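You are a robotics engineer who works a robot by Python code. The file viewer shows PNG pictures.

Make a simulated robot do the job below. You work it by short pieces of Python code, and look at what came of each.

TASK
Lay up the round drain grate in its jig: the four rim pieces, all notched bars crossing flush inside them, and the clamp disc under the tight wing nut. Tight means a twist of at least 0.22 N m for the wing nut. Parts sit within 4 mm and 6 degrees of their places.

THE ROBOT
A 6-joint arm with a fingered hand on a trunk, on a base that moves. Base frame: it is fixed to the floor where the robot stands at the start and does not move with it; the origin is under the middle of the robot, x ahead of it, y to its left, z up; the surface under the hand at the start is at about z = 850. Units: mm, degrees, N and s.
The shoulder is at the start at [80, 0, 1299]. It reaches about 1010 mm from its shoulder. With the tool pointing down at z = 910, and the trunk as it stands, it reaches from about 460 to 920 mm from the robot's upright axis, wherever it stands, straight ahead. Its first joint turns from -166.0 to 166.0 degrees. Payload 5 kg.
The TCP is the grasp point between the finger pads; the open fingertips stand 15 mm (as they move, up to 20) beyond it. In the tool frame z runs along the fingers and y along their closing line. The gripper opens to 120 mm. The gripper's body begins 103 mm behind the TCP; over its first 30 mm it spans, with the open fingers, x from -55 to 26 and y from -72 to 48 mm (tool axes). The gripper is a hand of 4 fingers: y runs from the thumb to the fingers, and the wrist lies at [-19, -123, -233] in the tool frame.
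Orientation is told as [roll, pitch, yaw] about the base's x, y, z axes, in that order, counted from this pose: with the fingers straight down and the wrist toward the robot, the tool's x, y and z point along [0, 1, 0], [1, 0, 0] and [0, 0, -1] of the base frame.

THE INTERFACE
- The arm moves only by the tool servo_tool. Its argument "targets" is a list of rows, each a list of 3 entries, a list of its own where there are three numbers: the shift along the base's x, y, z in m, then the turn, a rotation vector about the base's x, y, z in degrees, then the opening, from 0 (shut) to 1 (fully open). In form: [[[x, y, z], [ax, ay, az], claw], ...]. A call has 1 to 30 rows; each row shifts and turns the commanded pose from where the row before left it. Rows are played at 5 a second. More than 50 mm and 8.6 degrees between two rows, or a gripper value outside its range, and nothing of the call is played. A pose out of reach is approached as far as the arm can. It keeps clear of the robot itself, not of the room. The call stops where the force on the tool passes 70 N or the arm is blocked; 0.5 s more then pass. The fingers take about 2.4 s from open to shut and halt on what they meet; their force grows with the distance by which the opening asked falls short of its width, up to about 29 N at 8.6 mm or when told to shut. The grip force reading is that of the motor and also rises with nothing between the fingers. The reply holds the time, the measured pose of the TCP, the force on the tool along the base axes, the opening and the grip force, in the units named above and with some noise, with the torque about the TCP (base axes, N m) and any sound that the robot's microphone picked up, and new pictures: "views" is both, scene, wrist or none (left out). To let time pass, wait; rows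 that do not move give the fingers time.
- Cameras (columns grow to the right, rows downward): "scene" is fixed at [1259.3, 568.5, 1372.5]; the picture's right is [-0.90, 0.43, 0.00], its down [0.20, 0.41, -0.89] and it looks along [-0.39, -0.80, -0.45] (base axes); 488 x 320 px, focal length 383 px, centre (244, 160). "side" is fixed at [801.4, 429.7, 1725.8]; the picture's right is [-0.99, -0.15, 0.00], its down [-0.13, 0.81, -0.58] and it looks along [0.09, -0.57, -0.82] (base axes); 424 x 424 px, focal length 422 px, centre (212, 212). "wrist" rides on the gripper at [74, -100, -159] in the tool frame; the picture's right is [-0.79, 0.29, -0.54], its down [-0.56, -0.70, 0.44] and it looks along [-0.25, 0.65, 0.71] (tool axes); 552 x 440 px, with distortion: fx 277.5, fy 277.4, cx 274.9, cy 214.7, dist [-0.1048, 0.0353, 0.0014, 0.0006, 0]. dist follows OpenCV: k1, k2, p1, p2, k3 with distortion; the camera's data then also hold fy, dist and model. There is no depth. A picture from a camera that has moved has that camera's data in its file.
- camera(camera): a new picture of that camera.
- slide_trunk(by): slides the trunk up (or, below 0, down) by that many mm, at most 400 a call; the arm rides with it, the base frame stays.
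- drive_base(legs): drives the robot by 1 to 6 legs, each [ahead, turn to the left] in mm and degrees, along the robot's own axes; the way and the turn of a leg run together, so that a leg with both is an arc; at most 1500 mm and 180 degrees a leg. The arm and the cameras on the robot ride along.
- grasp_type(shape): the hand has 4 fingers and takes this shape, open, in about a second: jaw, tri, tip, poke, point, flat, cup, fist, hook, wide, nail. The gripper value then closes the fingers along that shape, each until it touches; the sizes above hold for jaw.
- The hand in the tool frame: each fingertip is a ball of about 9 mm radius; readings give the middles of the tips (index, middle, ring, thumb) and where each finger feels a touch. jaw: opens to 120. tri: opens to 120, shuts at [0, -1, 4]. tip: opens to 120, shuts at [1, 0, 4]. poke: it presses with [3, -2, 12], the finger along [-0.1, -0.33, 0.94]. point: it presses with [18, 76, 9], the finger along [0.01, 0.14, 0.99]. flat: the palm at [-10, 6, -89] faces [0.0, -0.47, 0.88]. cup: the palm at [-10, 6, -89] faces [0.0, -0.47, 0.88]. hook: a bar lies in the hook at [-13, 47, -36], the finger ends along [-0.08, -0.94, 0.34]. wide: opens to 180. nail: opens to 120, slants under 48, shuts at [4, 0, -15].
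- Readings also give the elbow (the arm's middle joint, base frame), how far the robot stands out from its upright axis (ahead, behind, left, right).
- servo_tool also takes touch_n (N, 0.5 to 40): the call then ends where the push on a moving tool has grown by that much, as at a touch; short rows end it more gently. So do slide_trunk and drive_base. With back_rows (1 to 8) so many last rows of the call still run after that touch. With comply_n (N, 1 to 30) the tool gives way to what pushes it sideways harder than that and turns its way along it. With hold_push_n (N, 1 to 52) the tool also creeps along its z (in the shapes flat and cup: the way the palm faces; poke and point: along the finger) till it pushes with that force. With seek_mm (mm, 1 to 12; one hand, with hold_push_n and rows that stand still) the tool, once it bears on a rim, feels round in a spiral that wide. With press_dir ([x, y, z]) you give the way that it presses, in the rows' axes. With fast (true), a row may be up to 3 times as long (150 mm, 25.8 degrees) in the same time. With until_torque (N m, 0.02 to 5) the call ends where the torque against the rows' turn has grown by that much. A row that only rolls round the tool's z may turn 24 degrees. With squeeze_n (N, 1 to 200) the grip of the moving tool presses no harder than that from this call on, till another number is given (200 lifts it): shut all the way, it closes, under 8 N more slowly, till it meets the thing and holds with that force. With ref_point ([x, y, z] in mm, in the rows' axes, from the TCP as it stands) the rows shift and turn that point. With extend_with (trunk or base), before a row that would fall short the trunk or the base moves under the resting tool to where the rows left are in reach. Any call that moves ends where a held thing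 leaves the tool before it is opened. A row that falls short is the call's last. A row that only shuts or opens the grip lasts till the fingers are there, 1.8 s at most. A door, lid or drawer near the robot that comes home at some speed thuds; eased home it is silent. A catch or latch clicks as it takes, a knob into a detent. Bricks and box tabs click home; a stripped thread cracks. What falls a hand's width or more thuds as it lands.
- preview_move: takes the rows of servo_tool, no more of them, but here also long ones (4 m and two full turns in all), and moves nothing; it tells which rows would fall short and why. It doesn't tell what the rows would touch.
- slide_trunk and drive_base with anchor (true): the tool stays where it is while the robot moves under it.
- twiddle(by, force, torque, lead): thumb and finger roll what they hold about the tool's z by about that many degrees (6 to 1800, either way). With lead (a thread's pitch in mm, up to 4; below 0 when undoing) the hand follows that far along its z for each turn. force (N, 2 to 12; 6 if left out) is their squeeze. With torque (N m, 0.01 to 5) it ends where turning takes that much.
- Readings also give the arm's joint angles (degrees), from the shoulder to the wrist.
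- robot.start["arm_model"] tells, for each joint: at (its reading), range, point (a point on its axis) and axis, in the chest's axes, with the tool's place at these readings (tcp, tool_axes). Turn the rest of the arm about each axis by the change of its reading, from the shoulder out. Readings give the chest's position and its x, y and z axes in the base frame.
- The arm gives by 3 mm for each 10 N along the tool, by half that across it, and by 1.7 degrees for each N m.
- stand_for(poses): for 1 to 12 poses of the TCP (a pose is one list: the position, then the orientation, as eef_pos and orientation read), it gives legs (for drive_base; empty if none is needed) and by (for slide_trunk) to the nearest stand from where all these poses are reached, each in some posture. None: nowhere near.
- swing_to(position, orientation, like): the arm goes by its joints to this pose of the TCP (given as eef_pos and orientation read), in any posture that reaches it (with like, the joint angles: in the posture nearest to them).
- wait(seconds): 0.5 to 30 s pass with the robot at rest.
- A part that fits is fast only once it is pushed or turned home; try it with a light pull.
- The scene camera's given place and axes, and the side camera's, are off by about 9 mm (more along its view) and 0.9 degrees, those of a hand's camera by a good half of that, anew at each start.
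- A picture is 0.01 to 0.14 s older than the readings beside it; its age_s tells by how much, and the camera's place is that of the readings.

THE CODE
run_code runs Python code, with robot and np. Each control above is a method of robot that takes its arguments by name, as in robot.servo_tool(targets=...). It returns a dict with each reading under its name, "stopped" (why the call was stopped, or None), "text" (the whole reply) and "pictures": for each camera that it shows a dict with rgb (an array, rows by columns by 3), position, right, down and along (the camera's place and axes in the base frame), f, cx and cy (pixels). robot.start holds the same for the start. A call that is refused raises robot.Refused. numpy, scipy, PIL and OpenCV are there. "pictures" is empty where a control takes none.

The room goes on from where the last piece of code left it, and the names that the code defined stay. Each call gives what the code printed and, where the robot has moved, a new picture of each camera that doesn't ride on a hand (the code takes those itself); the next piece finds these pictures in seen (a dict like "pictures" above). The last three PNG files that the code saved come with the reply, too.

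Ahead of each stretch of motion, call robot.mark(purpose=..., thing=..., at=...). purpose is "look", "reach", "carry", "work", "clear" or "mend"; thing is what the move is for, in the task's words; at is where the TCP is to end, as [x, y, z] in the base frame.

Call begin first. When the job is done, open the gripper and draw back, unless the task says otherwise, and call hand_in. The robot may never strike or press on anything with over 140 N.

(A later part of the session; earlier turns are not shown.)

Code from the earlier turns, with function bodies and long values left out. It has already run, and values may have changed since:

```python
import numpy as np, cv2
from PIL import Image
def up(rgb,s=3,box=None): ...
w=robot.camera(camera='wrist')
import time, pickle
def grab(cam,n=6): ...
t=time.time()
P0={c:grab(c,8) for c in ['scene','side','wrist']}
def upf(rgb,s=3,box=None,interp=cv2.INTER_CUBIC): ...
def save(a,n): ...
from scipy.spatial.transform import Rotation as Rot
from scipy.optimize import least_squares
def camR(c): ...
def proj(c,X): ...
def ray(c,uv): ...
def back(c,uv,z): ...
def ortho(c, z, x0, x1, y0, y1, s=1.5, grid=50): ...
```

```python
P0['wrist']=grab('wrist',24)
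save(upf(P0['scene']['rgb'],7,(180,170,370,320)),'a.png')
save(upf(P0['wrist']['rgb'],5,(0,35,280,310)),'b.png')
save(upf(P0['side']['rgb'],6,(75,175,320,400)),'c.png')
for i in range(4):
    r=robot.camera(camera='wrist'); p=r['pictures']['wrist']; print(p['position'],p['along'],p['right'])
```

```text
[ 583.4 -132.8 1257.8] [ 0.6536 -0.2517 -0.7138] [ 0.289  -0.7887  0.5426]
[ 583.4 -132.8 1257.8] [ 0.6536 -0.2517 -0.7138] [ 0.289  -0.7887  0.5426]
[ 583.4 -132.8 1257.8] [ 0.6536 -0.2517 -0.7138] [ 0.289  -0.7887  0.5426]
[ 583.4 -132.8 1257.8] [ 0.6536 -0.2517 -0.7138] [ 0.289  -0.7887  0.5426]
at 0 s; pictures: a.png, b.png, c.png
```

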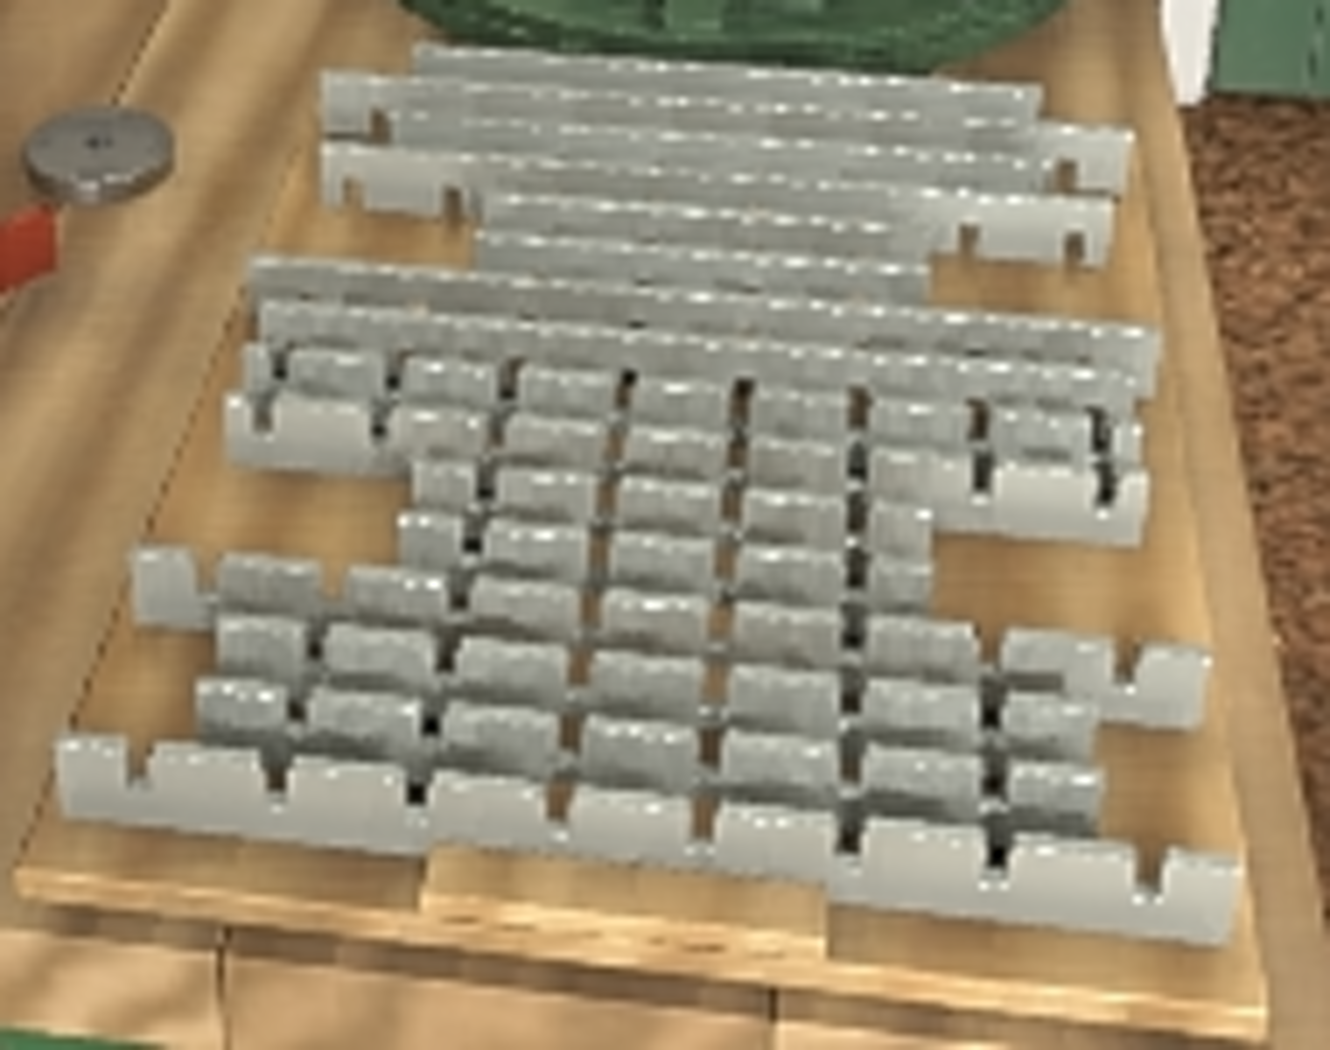

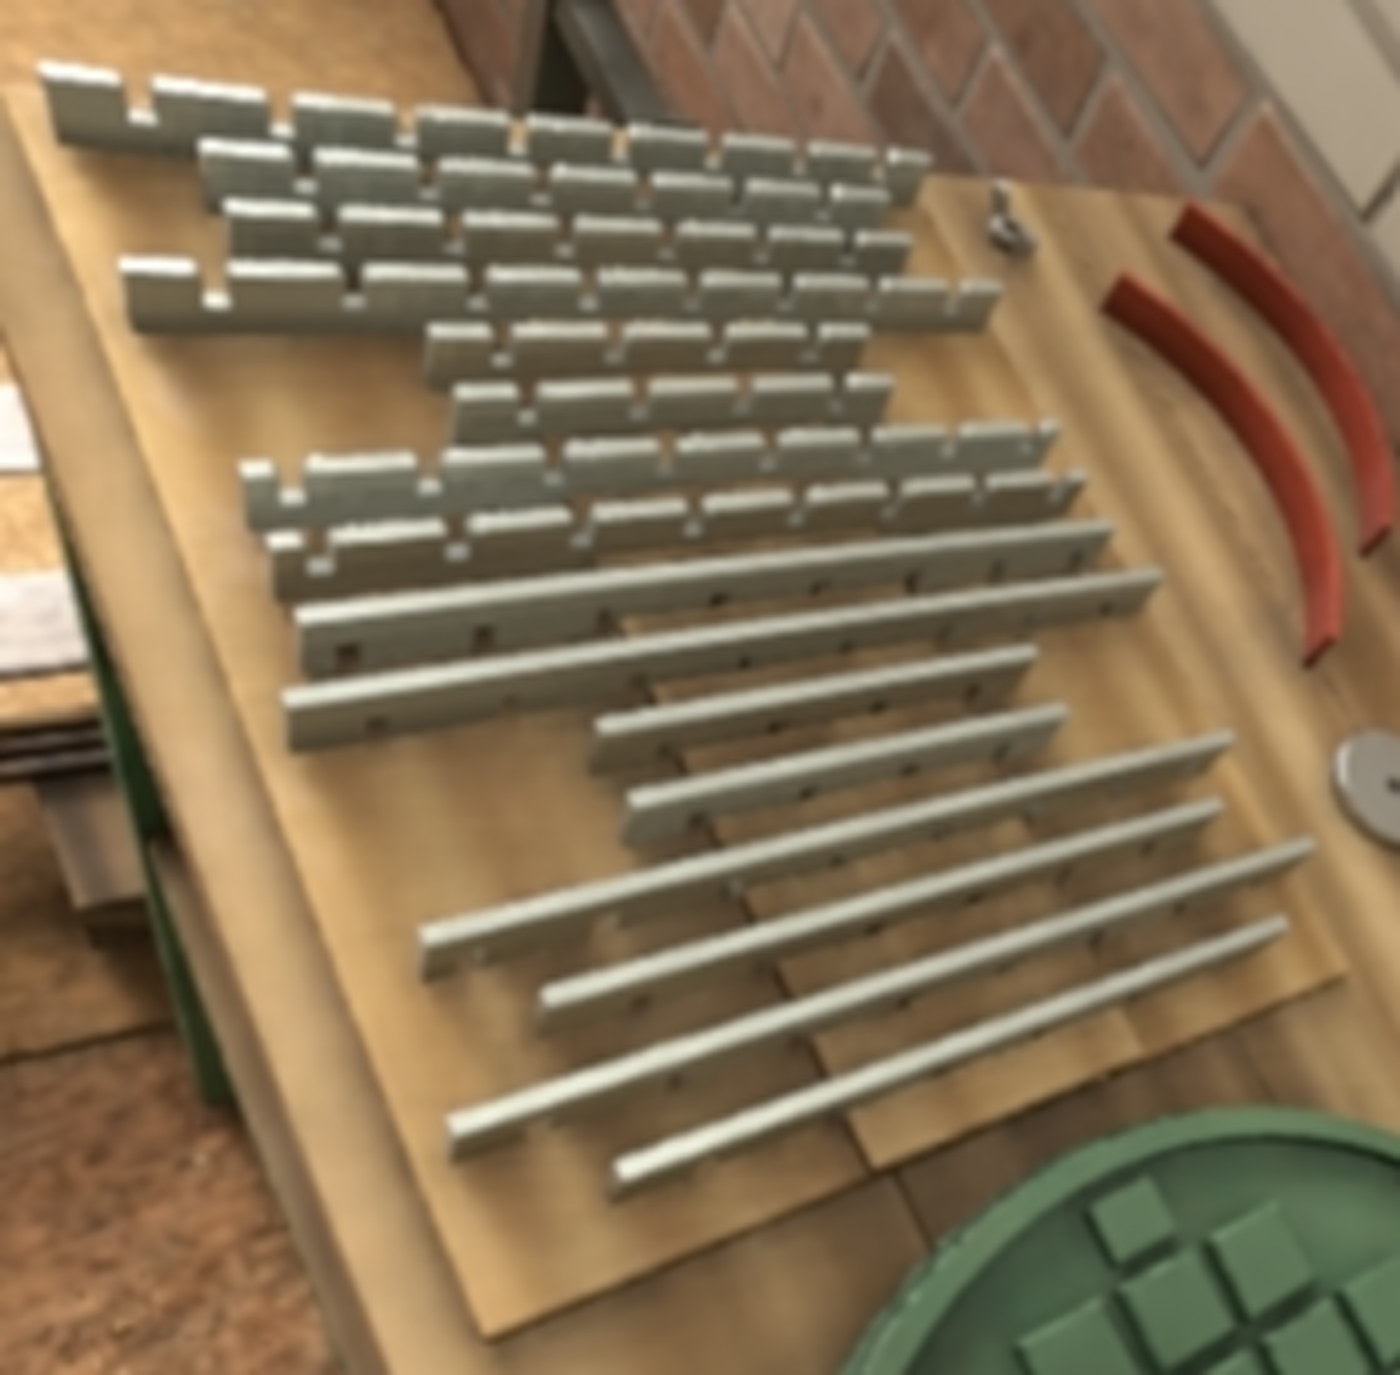

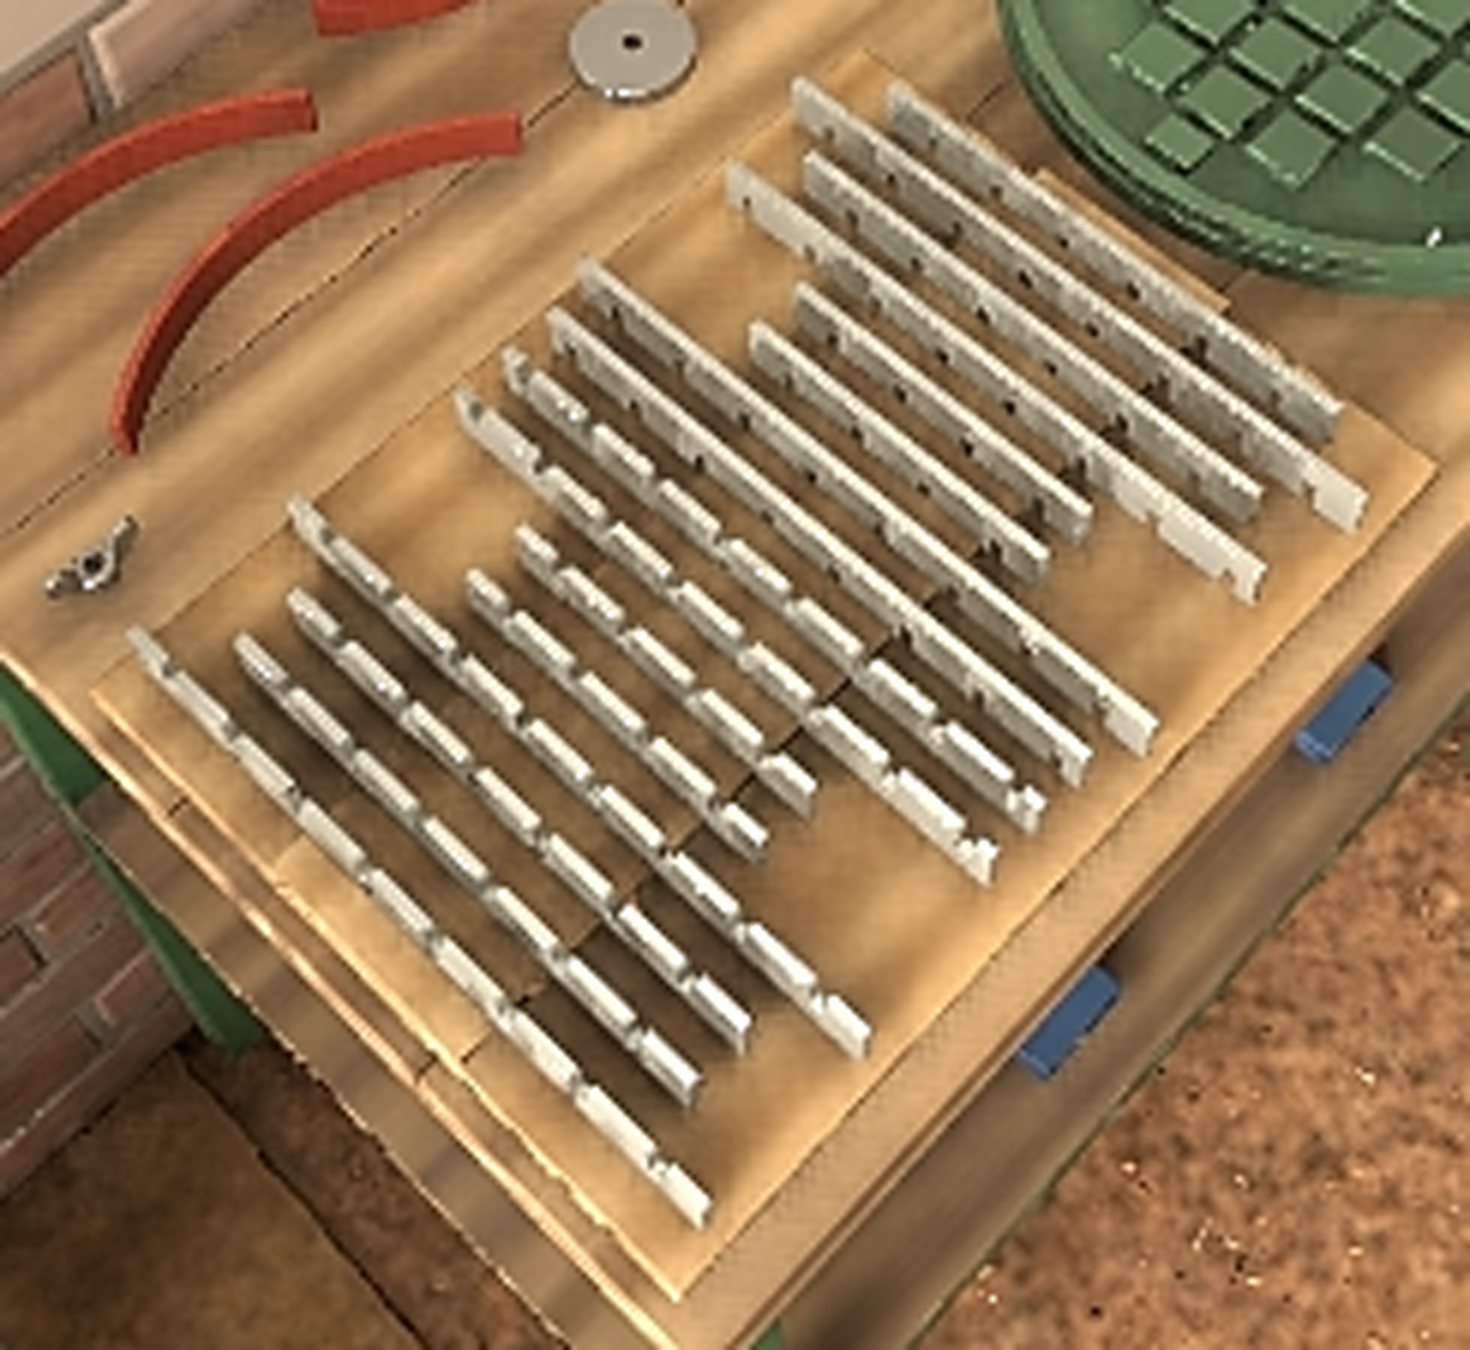

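```python
def unz(pts,box,s): 
    a=np.array(pts,float); return (a+0.5)/s-0.5+np.array(box)
N=np.nan
Wp=unz([(42,68),(930,156),(202,147),(888,192),(225,207),(911,238),(122,264),(1000,288),(429,331),(868,330),(456,391),(891,380),(242,470),(1059,429),(270,541),(1085,476),(298,614),(1111,528),(285,699),(1160,574),(598,725),(1035,653),(631,802),(1066,711),(422,938),(1232,738),(544,999),(1221,806),(450,1128),(1314,845),(617,1173),(1286,921)],(0,35),5).reshape(16,2,2)
Sp=unz([(133,630),(706,1205),(240,637),(695,1078),(292,594),(745,1020),(293,500),(866,1030),(472,572),(765,836),(521,529),(812,784),(459,395),(995,848),(507,351),(1042,798),(552,312),(1088,750),(582,261),(1157,720),(753,325),(1047,551),(798,286),(1090,508),(728,163),(1263,568),(808,155),(1261,490),(796,80),(1366,494),(892,87),(1340,408)],(75,175),6).reshape(16,2,2)[:,::-1]
Cp=unz([(57,738),(1243,862),(197,682),(1103,772),(217,620),(1097,703),(132,550),(1212,655),(399,514),(932,566),(412,462),(933,512),(226,396),(1148,474),(244,346),(1142,424),(258,302),(1137,376),(247,258),(1160,330),(476,232),(929,268),(484,196),(N,N),(320,145),(1112,202),(N,N),(N,N),(320,73),(1134,132),(414,46),(1040,88)],(180,170),7).reshape(16,2,2)[:,::-1]
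obs={'wrist':list(Wp.reshape(-1,2)),'side':list(Sp.reshape(-1,2)),'scene':list(Cp.reshape(-1,2))}
names=[f'b{i}{e}' for i in range(16) for e in 'nf']
def add(n,w=None,si=None,sc=None):
    names.append(n)
    for k,v in (('wrist',w),('side',si),('scene',sc)): obs[k].append(np.array([N,N]) if v is None else v)
ws=lambda p:unz(p,(140,240),5); ss=lambda p:unz(p,(230,115),8); cs=lambda p:unz(p,(220,120),9)
add('pinNL',ws((164,465)),ss((674,790)),cs((886,425)))
add('pinFL',ws((720,142)),ss((136,427)),cs((202,384)))
add('pinFR',ws((1028,693)),None,cs((292,126)))
add('pinNR',None,ss((1053,402)),cs((869,161)))
add('stud',None,ss((617,325)),cs((562,150)))
add('boardNR',unz((489,1338),(0,35),5),unz((1437,466),(75,175),6),None)
add('boardFR',unz((1346,972),(0,35),5),unz((860,52),(75,175),6),None)
add('boardNL',None,unz((679,1292),(75,175),6),unz((1266,1010),(180,170),7))
add('boardFL',None,unz((92,692),(75,175),6),unz((17,872),(180,170),7))
add('stripNR',unz((873,1168),(0,35),5),unz((1229,301),(75,175),6),None)
add('disc',unz((557,384),(0,0),2),unz((632,42),(75,175),6),unz((97,142),(180,170),7))
add('tabFR',unz((812,678),(0,0),2),unz((797,50),(20,70),3.5),unz((511,119),(60,100),4))
add('tabNR',None,unz((1329,354),(20,70),3.5),unz((1117,153),(60,100),4))
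add('tabFL',None,unz((48,590),(20,70),3.5),unz((27,758),(60,100),4))
add('blkL_a',ws((388,187)),ss((341,704)),None)
add('blkL_b',ws((447,152)),ss((289,664)),None)
def adj(c,d):
    q=dict(c); R=camR(c)@Rot.from_rotvec(np.radians(d[3:])).as_matrix().T
    q['right'],q['down'],q['along']=R; q['position']=np.asarray(c['position'])+d[:3]; return q
cams=['wrist','side','scene']
def tri(cs_,uvs):
    A=np.zeros((3,3));b=np.zeros(3)
    for c,uv in zip(cs_,uvs):
        if np.isnan(uv).any(): continue
        d=ray(c,uv)[0]; M=np.eye(3)-np.outer(d,d); A+=M; b+=M@np.asarray(c['position'])
    return np.linalg.solve(A,b)
X0=np.array([tri([P0[c] for c in cams],[obs[c][i] for c in cams]) for i in range(len(names))])
def res(p):
    r=[];X=p[18:].reshape(-1,3)
    for k,c in enumerate(cams):
        d=p[6*k:6*k+6]; e=(proj(adj(P0[c],d),X)-np.array(obs[c])).ravel(); r.append(e[~np.isnan(e)]/0.4)
        s=0.55 if c=='wrist' else 1
        r.append(d[:3]/(6*s)); r.append(d[3:]/(0.55*s))
    r.append((X[:32,2]-X[:32,2].mean())/0.3)
    return np.concatenate(r)
sol=least_squares(res,np.r_[np.zeros(18),X0.ravel()],loss='soft_l1')
print(sol.x[:18].reshape(3,6).round(2), np.sqrt(np.mean(sol.fun**2)))
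X=sol.x[18:].reshape(-1,3)
B=X[:32].reshape(16,2,3); d=B[:,1]-B[:,0]
th=np.arctan2(d[:,1].sum(),d[:,0].sum()); print('dir',np.degrees(th))
U=np.array([np.cos(th),np.sin(th),0]);V=np.array([-np.sin(th),np.cos(th),0])
for i in range(16): print(i,'len %.1f ang %.2f u %.1f v %.1f z %.1f'%(np.linalg.norm(d[i]),np.degrees(np.arctan2(d[i,1],d[i,0])),B[i].mean(0)@U,B[i].mean(0)@V,B[i].mean(0)[2]))
for n,x in list(zip(names,X))[32:]: print(n,x.round(1),round(x@U,1),round(x@V,1))
C0={c:adj(P0[c],sol.x[6*k:6*k+6]) for k,c in enumerate(cams)}
```

```text
[[-2.02  0.4   1.82 -0.49 -0.25  0.09]
 [ 2.66 -2.87 -8.1  -0.32 -0.83  0.22]
 [ 3.89  1.31 -0.44 -0.58 -0.01 -0.  ]] 0.4828904287051636
dir -34.153377875141075
0 len 294.3 ang -34.14 u 757.7 v 679.1 z 885.2
1 len 232.9 ang -33.93 u 757.6 v 653.8 z 885.2
2 len 233.0 ang -33.87 u 757.5 v 629.1 z 885.2
3 len 293.7 ang -34.20 u 757.4 v 604.1 z 885.1
4 len 150.7 ang -34.28 u 757.2 v 578.8 z 885.2
5 len 150.0 ang -34.27 u 757.2 v 554.4 z 885.2
6 len 274.5 ang -34.12 u 757.3 v 528.8 z 885.1
7 len 274.3 ang -34.22 u 757.2 v 503.9 z 885.2
8 len 274.7 ang -34.24 u 757.3 v 479.2 z 885.2
9 len 293.9 ang -34.06 u 757.1 v 454.0 z 885.2
10 len 150.2 ang -34.36 u 756.9 v 429.0 z 885.2
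11 len 150.4 ang -34.03 u 757.0 v 403.7 z 885.2
12 len 275.3 ang -34.18 u 757.3 v 378.9 z 885.1
13 len 233.4 ang -34.22 u 757.2 v 353.7 z 885.2
14 len 295.1 ang -34.28 u 757.1 v 328.6 z 885.2
15 len 233.1 ang -34.13 u 756.8 v 304.0 z 885.2
pinNL [ 664.5 -202.9  877.8] 663.8 205.2
pinFL [ 842.9 -324.4  877.6] 879.7 204.8
pinFR [ 721.3 -501.4  879.2] 878.4 -10.0
pinNR [ 544.2 -380.4  877.4] 663.9 -9.2
stud [ 693.4 -353.   919.8] 772.0 97.2
boardNR [ 658.4 -105.   855.9] 603.8 282.7
boardFR [ 912.4 -276.9  859.1] 910.5 283.1
boardNL [892.8 240.9 860.4] 603.6 700.5
boardFL [1147.    69.1  860.4] 910.4 701.1
stripNR [ 744.3 -163.2  866.9] 707.6 282.9
disc [1011.7 -264.1  861.3] 985.5 349.4
tabFR [ 883.4 -708.2  849.7] 1128.7 -90.1
tabNR [ 434.8 -398.7  849.5] 583.6 -85.8
tabFL [1332.2  -45.8  850.2] 1128.2 710.0
blkL_a [ 766.7 -225.5  869.6] 761.0 243.8
blkL_b [ 784.7 -236.1  874.3] 781.9 245.1
at 0 s; pictures: none, as the robot has not moved
```

```python
TH=th
def T2B(p): 
    p=np.asarray(p,float); return p@np.array([U,V,[0,0,1]])
def B2T(p):
    p=np.asarray(p,float); return p@np.array([U,V,[0,0,1]]).T
def orthoT(c,z,u0,u1,v0,v1,s=2,grid=50,raw=False,gain=1):
    H=int(round((u1-u0)*s));W=int(round((v1-v0)*s))
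    xs=u1-(np.arange(H)+.5)/s; ys=v1-(np.arange(W)+.5)/s
    Xg,Yg=np.meshgrid(xs,ys,indexing='ij')
    Pw=T2B(np.stack([Xg.ravel(),Yg.ravel(),np.full(Xg.size,z)],1))
    uv=proj(c,Pw).astype(np.float32)
    Yc=(Pw-np.asarray(c['position']))@camR(c).T
    bad=(Yc[:,2]<=0)|(np.hypot(Yc[:,0],Yc[:,1])>1.7*Yc[:,2]); uv[bad]=-99
    im=cv2.remap(np.asarray(c['rgb'],np.float32),uv[:,0].reshape(H,W),uv[:,1].reshape(H,W),cv2.INTER_CUBIC)
    if raw: return im
    im=np.ascontiguousarray(np.clip(im*gain,0,255).astype(np.uint8))
    if grid:
        for x in np.arange(np.ceil(u0/grid)*grid,u1,grid):
            r=int((u1-x)*s); cv2.putText(im,str(int(x)),(2,r+4),0,0.4,(0,0,255),1)
            for y in np.arange(np.ceil(v0/grid)*grid,v1,grid):
                cv2.drawMarker(im,(int((v1-y)*s),r),(0,0,255),cv2.MARKER_CROSS,5,1)
        for y in np.arange(np.ceil(v0/grid)*grid,v1,grid):
            q=int((v1-y)*s); cv2.putText(im,str(int(y)),(q-12,12),0,0.4,(0,0,255),1)
    return im
save(orthoT(C0['side'],872,590,950,-80,280,3.5,gain=1.4),'a.png')
save(orthoT(C0['wrist'],872,590,950,-80,280,3.5,gain=1.4),'b.png')
save(orthoT(C0['side'],875,880,1140,-100,720,1.7),'c.png')
```

```text
at 0 s; pictures: a.png, b.png, c.png
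```

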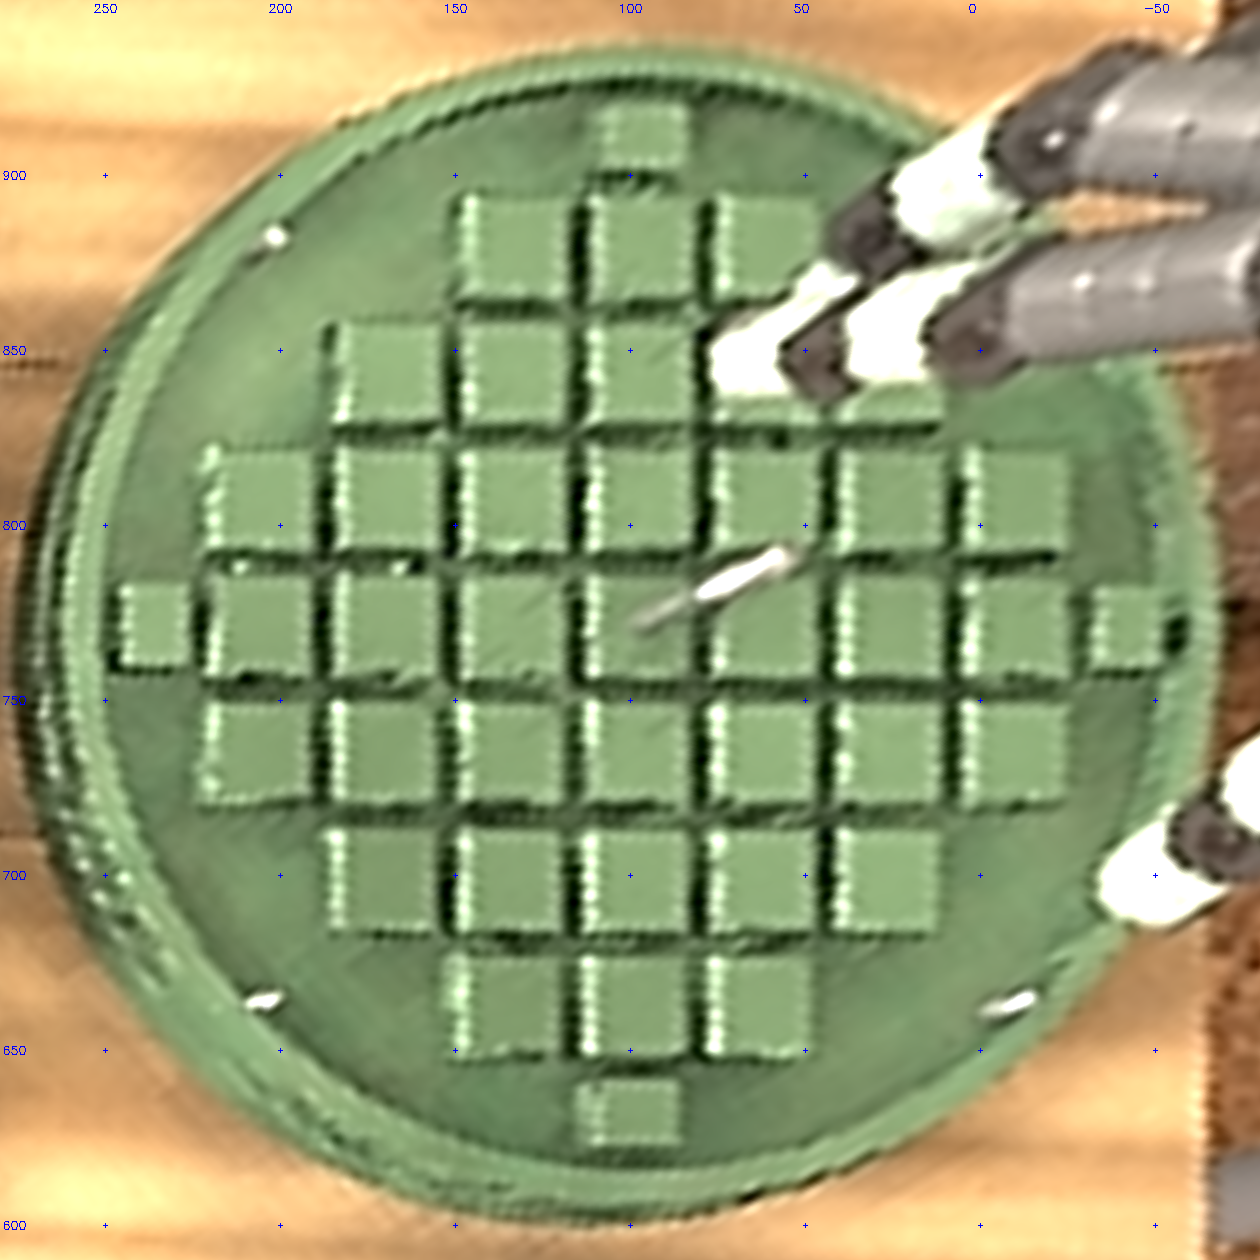

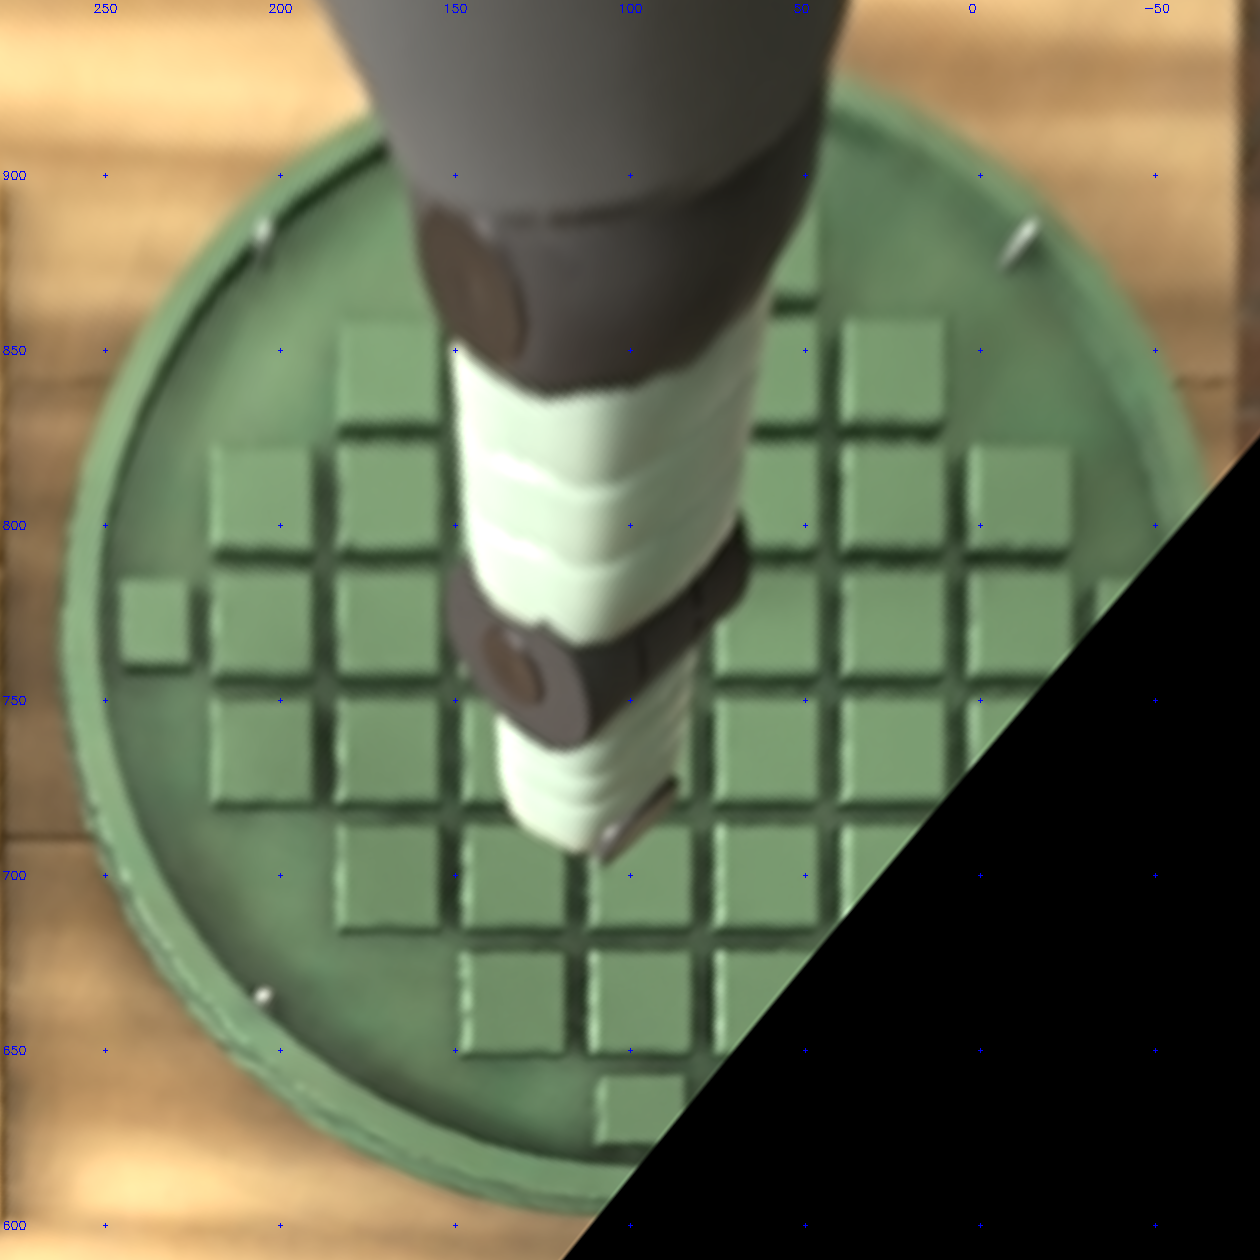

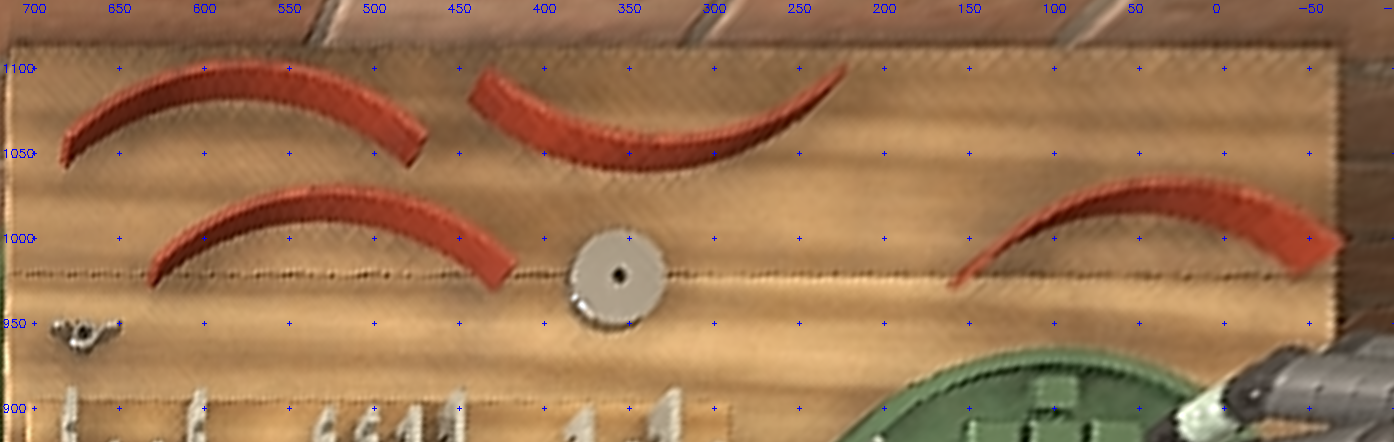

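```python
AM=robot.start['arm_model']
q0=np.array(AM['at']); JP=np.array(AM['point']); JA=np.array(AM['axis']); JR=np.array(AM['range'])
tcp0=np.array(AM['tcp']); Rt0=np.array(AM['tool_axes']).T
ACT=[0,1,3,4,5,6]
def fk(q):
    R=np.eye(3);t=np.zeros(3);pts=[];axs=[]
    for i in ACT:
        pts.append(R@JP[i]+t); a=JA[i]/np.linalg.norm(JA[i]); axs.append(R@a)
        Ri=Rot.from_rotvec(a*np.radians(q[i]-q0[i])).as_matrix()
        t=t+R@(JP[i]-Ri@JP[i]); R=R@Ri
    return R@tcp0+t,R@Rt0,np.array(pts),np.array(axs)
R00=np.array([[0,1,0],[1,0,0],[0,0,-1]],float).T
def rpy2R(o): return Rot.from_euler('xyz',o,degrees=True).as_matrix()@R00
def R2rpy(R): return Rot.from_matrix(R@R00.T).as_euler('xyz',degrees=True)
def ik(p,R,q,n=60):
    q=np.array(q,float)
    for it in range(n):
        pp,RR,pts,axs=fk(q)
        e=np.r_[p-pp,Rot.from_matrix(R@RR.T).as_rotvec()*200]
        if np.linalg.norm(e)<0.05: break
        J=np.vstack([np.cross(axs,pp-pts).T,axs.T*200])
        dq=np.linalg.solve(J.T@J+25*np.eye(6),J.T@e); m=np.abs(dq).max()
        if m>0.2: dq*=0.2/m
        q[ACT]+=np.degrees(dq)
    return q,np.linalg.norm(e),fk(q)[2]
# survey: distance from J1 axis, yaw relative to radial, tool z relative to the shoulder
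for dz in (-420,-550,-680):
  print('dz',dz)
  for r in (400,480,560,640,720,800):
    s=''
    for yaw in (-135,-90,-45,0,45,90,135):
        q=q0.copy()
        q,e,pts=ik(np.array([80+r,0,dz]),rpy2R([0,0,0]),q)
        for yy in np.linspace(0,yaw,5): q,e,pts=ik(np.array([80+r,0,dz]),rpy2R([0,0,yy]),q)
        mar=np.min(np.minimum(q-JR[:,0],JR[:,1]-q)[ACT])
        s+=' | %4d: m%4.0f q6 %4.0f el %4.0f%s'%(yaw,mar,q[5],pts[2,2]-dz,'' if e<1 else 'X')
    print(r,s)
save(upf(P0['side']['rgb'],5,(0,0,270,270)),'a.png')
save(upf(P0['scene']['rgb'],4,(0,20,260,320)),'b.png')
save(upf(P0['wrist']['rgb'],4,(200,0,500,400)),'c.png')
```

```text
dz -420
400  | -135: m -37 q6 -152 el   58 |  -90: m -18 q6 -133 el   31 |  -45: m   4 q6 -111 el   14 |    0: m   7 q6 -100 el   12 |   45: m   3 q6 -112 el   18 |   90: m -15 q6 -130 el   41 |  135: m -34 q6 -149 el   67
480  | -135: m -31 q6 -146 el   96 |  -90: m -13 q6 -128 el   55 |  -45: m   7 q6 -108 el   27 |    0: m  17 q6  -98 el   21 |   45: m   8 q6 -107 el   36 |   90: m -10 q6 -125 el   71 |  135: m -27 q6 -142 el  110
560  | -135: m -22 q6 -137 el  152 |  -90: m  -7 q6 -122 el   91 |  -45: m  12 q6 -103 el   51 |    0: m  21 q6  -94 el   41 |   45: m  13 q6 -102 el   63 |   90: m  -3 q6 -118 el  114 |  135: m -17 q6 -132 el  175
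640  | -135: m  -4 q6 -119 el  269 |  -90: m   1 q6 -114 el  145 |  -45: m  18 q6  -97 el   86 |    0: m  28 q6  -87 el   73 |   45: m  20 q6  -95 el  104 |   90: m   7 q6 -108 el  182 |  135: m  -0 q6 -105 el  353X
720  | -135: m   2 q6 -113 el  310X |  -90: m  15 q6 -100 el  245 |  -45: m  27 q6  -88 el  137 |    0: m  36 q6  -79 el  118 |   45: m  30 q6  -85 el  165 |   90: m  17 q6  -92 el  299X |  135: m   3 q6 -112 el  309X
800  | -135: m  11 q6 -103 el  333X |  -90: m  19 q6  -91 el  295X |  -45: m  39 q6  -74 el  228 |    0: m  48 q6  -67 el  190 |   45: m   2 q6  -58 el  344X |   90: m   3 q6  -83 el  350X |  135: m  10 q6  -95 el  340X
dz -550
400  | -135: m -21 q6 -136 el  169 |  -90: m  -2 q6 -117 el  147 |  -45: m  24 q6  -91 el  142 |    0: m  23 q6  -75 el  145 |   45: m  23 q6  -92 el  141 |   90: m  -0 q6 -115 el  155 |  135: m -18 q6 -133 el  177
480  | -135: m -15 q6 -130 el  206 |  -90: m   2 q6 -113 el  166 |  -45: m  26 q6  -89 el  145 |    0: m  34 q6  -75 el  142 |   45: m  26 q6  -89 el  151 |   90: m   5 q6 -110 el  181 |  135: m -11 q6 -126 el  222
560  | -135: m  -4 q6 -119 el  274 |  -90: m   8 q6 -107 el  202 |  -45: m  30 q6  -85 el  163 |    0: m  42 q6  -73 el  155 |   45: m  30 q6  -85 el  174 |   90: m  12 q6 -103 el  227 |  135: m   3 q6 -112 el  311
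640  | -135: m  11 q6 -104 el  371X |  -90: m  17 q6  -98 el  264 |  -45: m  35 q6  -80 el  196 |    0: m  47 q6  -68 el  183 |   45: m  37 q6  -78 el  215 |   90: m  26 q6  -89 el  325 |  135: m   2 q6  -96 el  415X
720  | -135: m  10 q6  -95 el  396X |  -90: m  10 q6  -79 el  381X |  -45: m  44 q6  -71 el  254 |    0: m  55 q6  -60 el  231 |   45: m  39 q6  -66 el  293 |   90: m  18 q6  -83 el  366X |  135: m  11 q6  -94 el  401X
800  | -135: m  14 q6 -101 el  387X |  -90: m  19 q6  -81 el  366X |  -45: m  19 q6  -56 el  353X |    0: m  20 q6  -40 el  347 |   45: m   7 q6  -50 el  394X |   90: m   8 q6  -74 el  408X |  135: m   8 q6  -92 el  419X
dz -680
400  | -135: m  -1 q6 -116 el  299 |  -90: m  15 q6 -100 el  276 |  -45: m  43 q6  -72 el  272 |    0: m  44 q6  -52 el  276 |   45: m  41 q6  -74 el  271 |   90: m  17 q6  -98 el  283 |  135: m   2 q6 -113 el  309
480  | -135: m   8 q6 -107 el  350 |  -90: m  19 q6  -96 el  296 |  -45: m  45 q6  -70 el  274 |    0: m  54 q6  -53 el  272 |   45: m  44 q6  -71 el  279 |   90: m  23 q6  -92 el  314 |  135: m  14 q6 -101 el  378
560  | -135: m  14 q6  -94 el  436X |  -90: m  27 q6  -88 el  342 |  -45: m  49 q6  -66 el  292 |    0: m  64 q6  -51 el  283 |   45: m  49 q6  -66 el  305 |   90: m  28 q6  -80 el  390 |  135: m   8 q6  -89 el  457X
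640  | -135: m  14 q6  -93 el  452X |  -90: m  14 q6  -74 el  433X |  -45: m  51 q6  -60 el  334 |    0: m  59 q6  -46 el  316 |   45: m  38 q6  -56 el  364 |   90: m  18 q6  -75 el  431X |  135: m  11 q6  -87 el  464X
720  | -135: m   8 q6  -87 el  482X |  -90: m   7 q6  -69 el  468X |  -45: m   6 q6  -42 el  452X |    0: m  23 q6  -30 el  403 |   45: m   8 q6  -43 el  452X |   90: m   3 q6  -67 el  487X |  135: m  14 q6  -90 el  469X
800  | -135: m   2 q6  -82 el  511X |  -90: m   2 q6  -64 el  495X |  -45: m   2 q6  -38 el  479X |    0: m   2 q6  -21 el  474X |   45: m   2 q6  -38 el  485X |   90: m   2 q6  -62 el  502X |  135: m   2 q6  -80 el  516X
at 0 s; pictures: a.png, b.png, c.png
```

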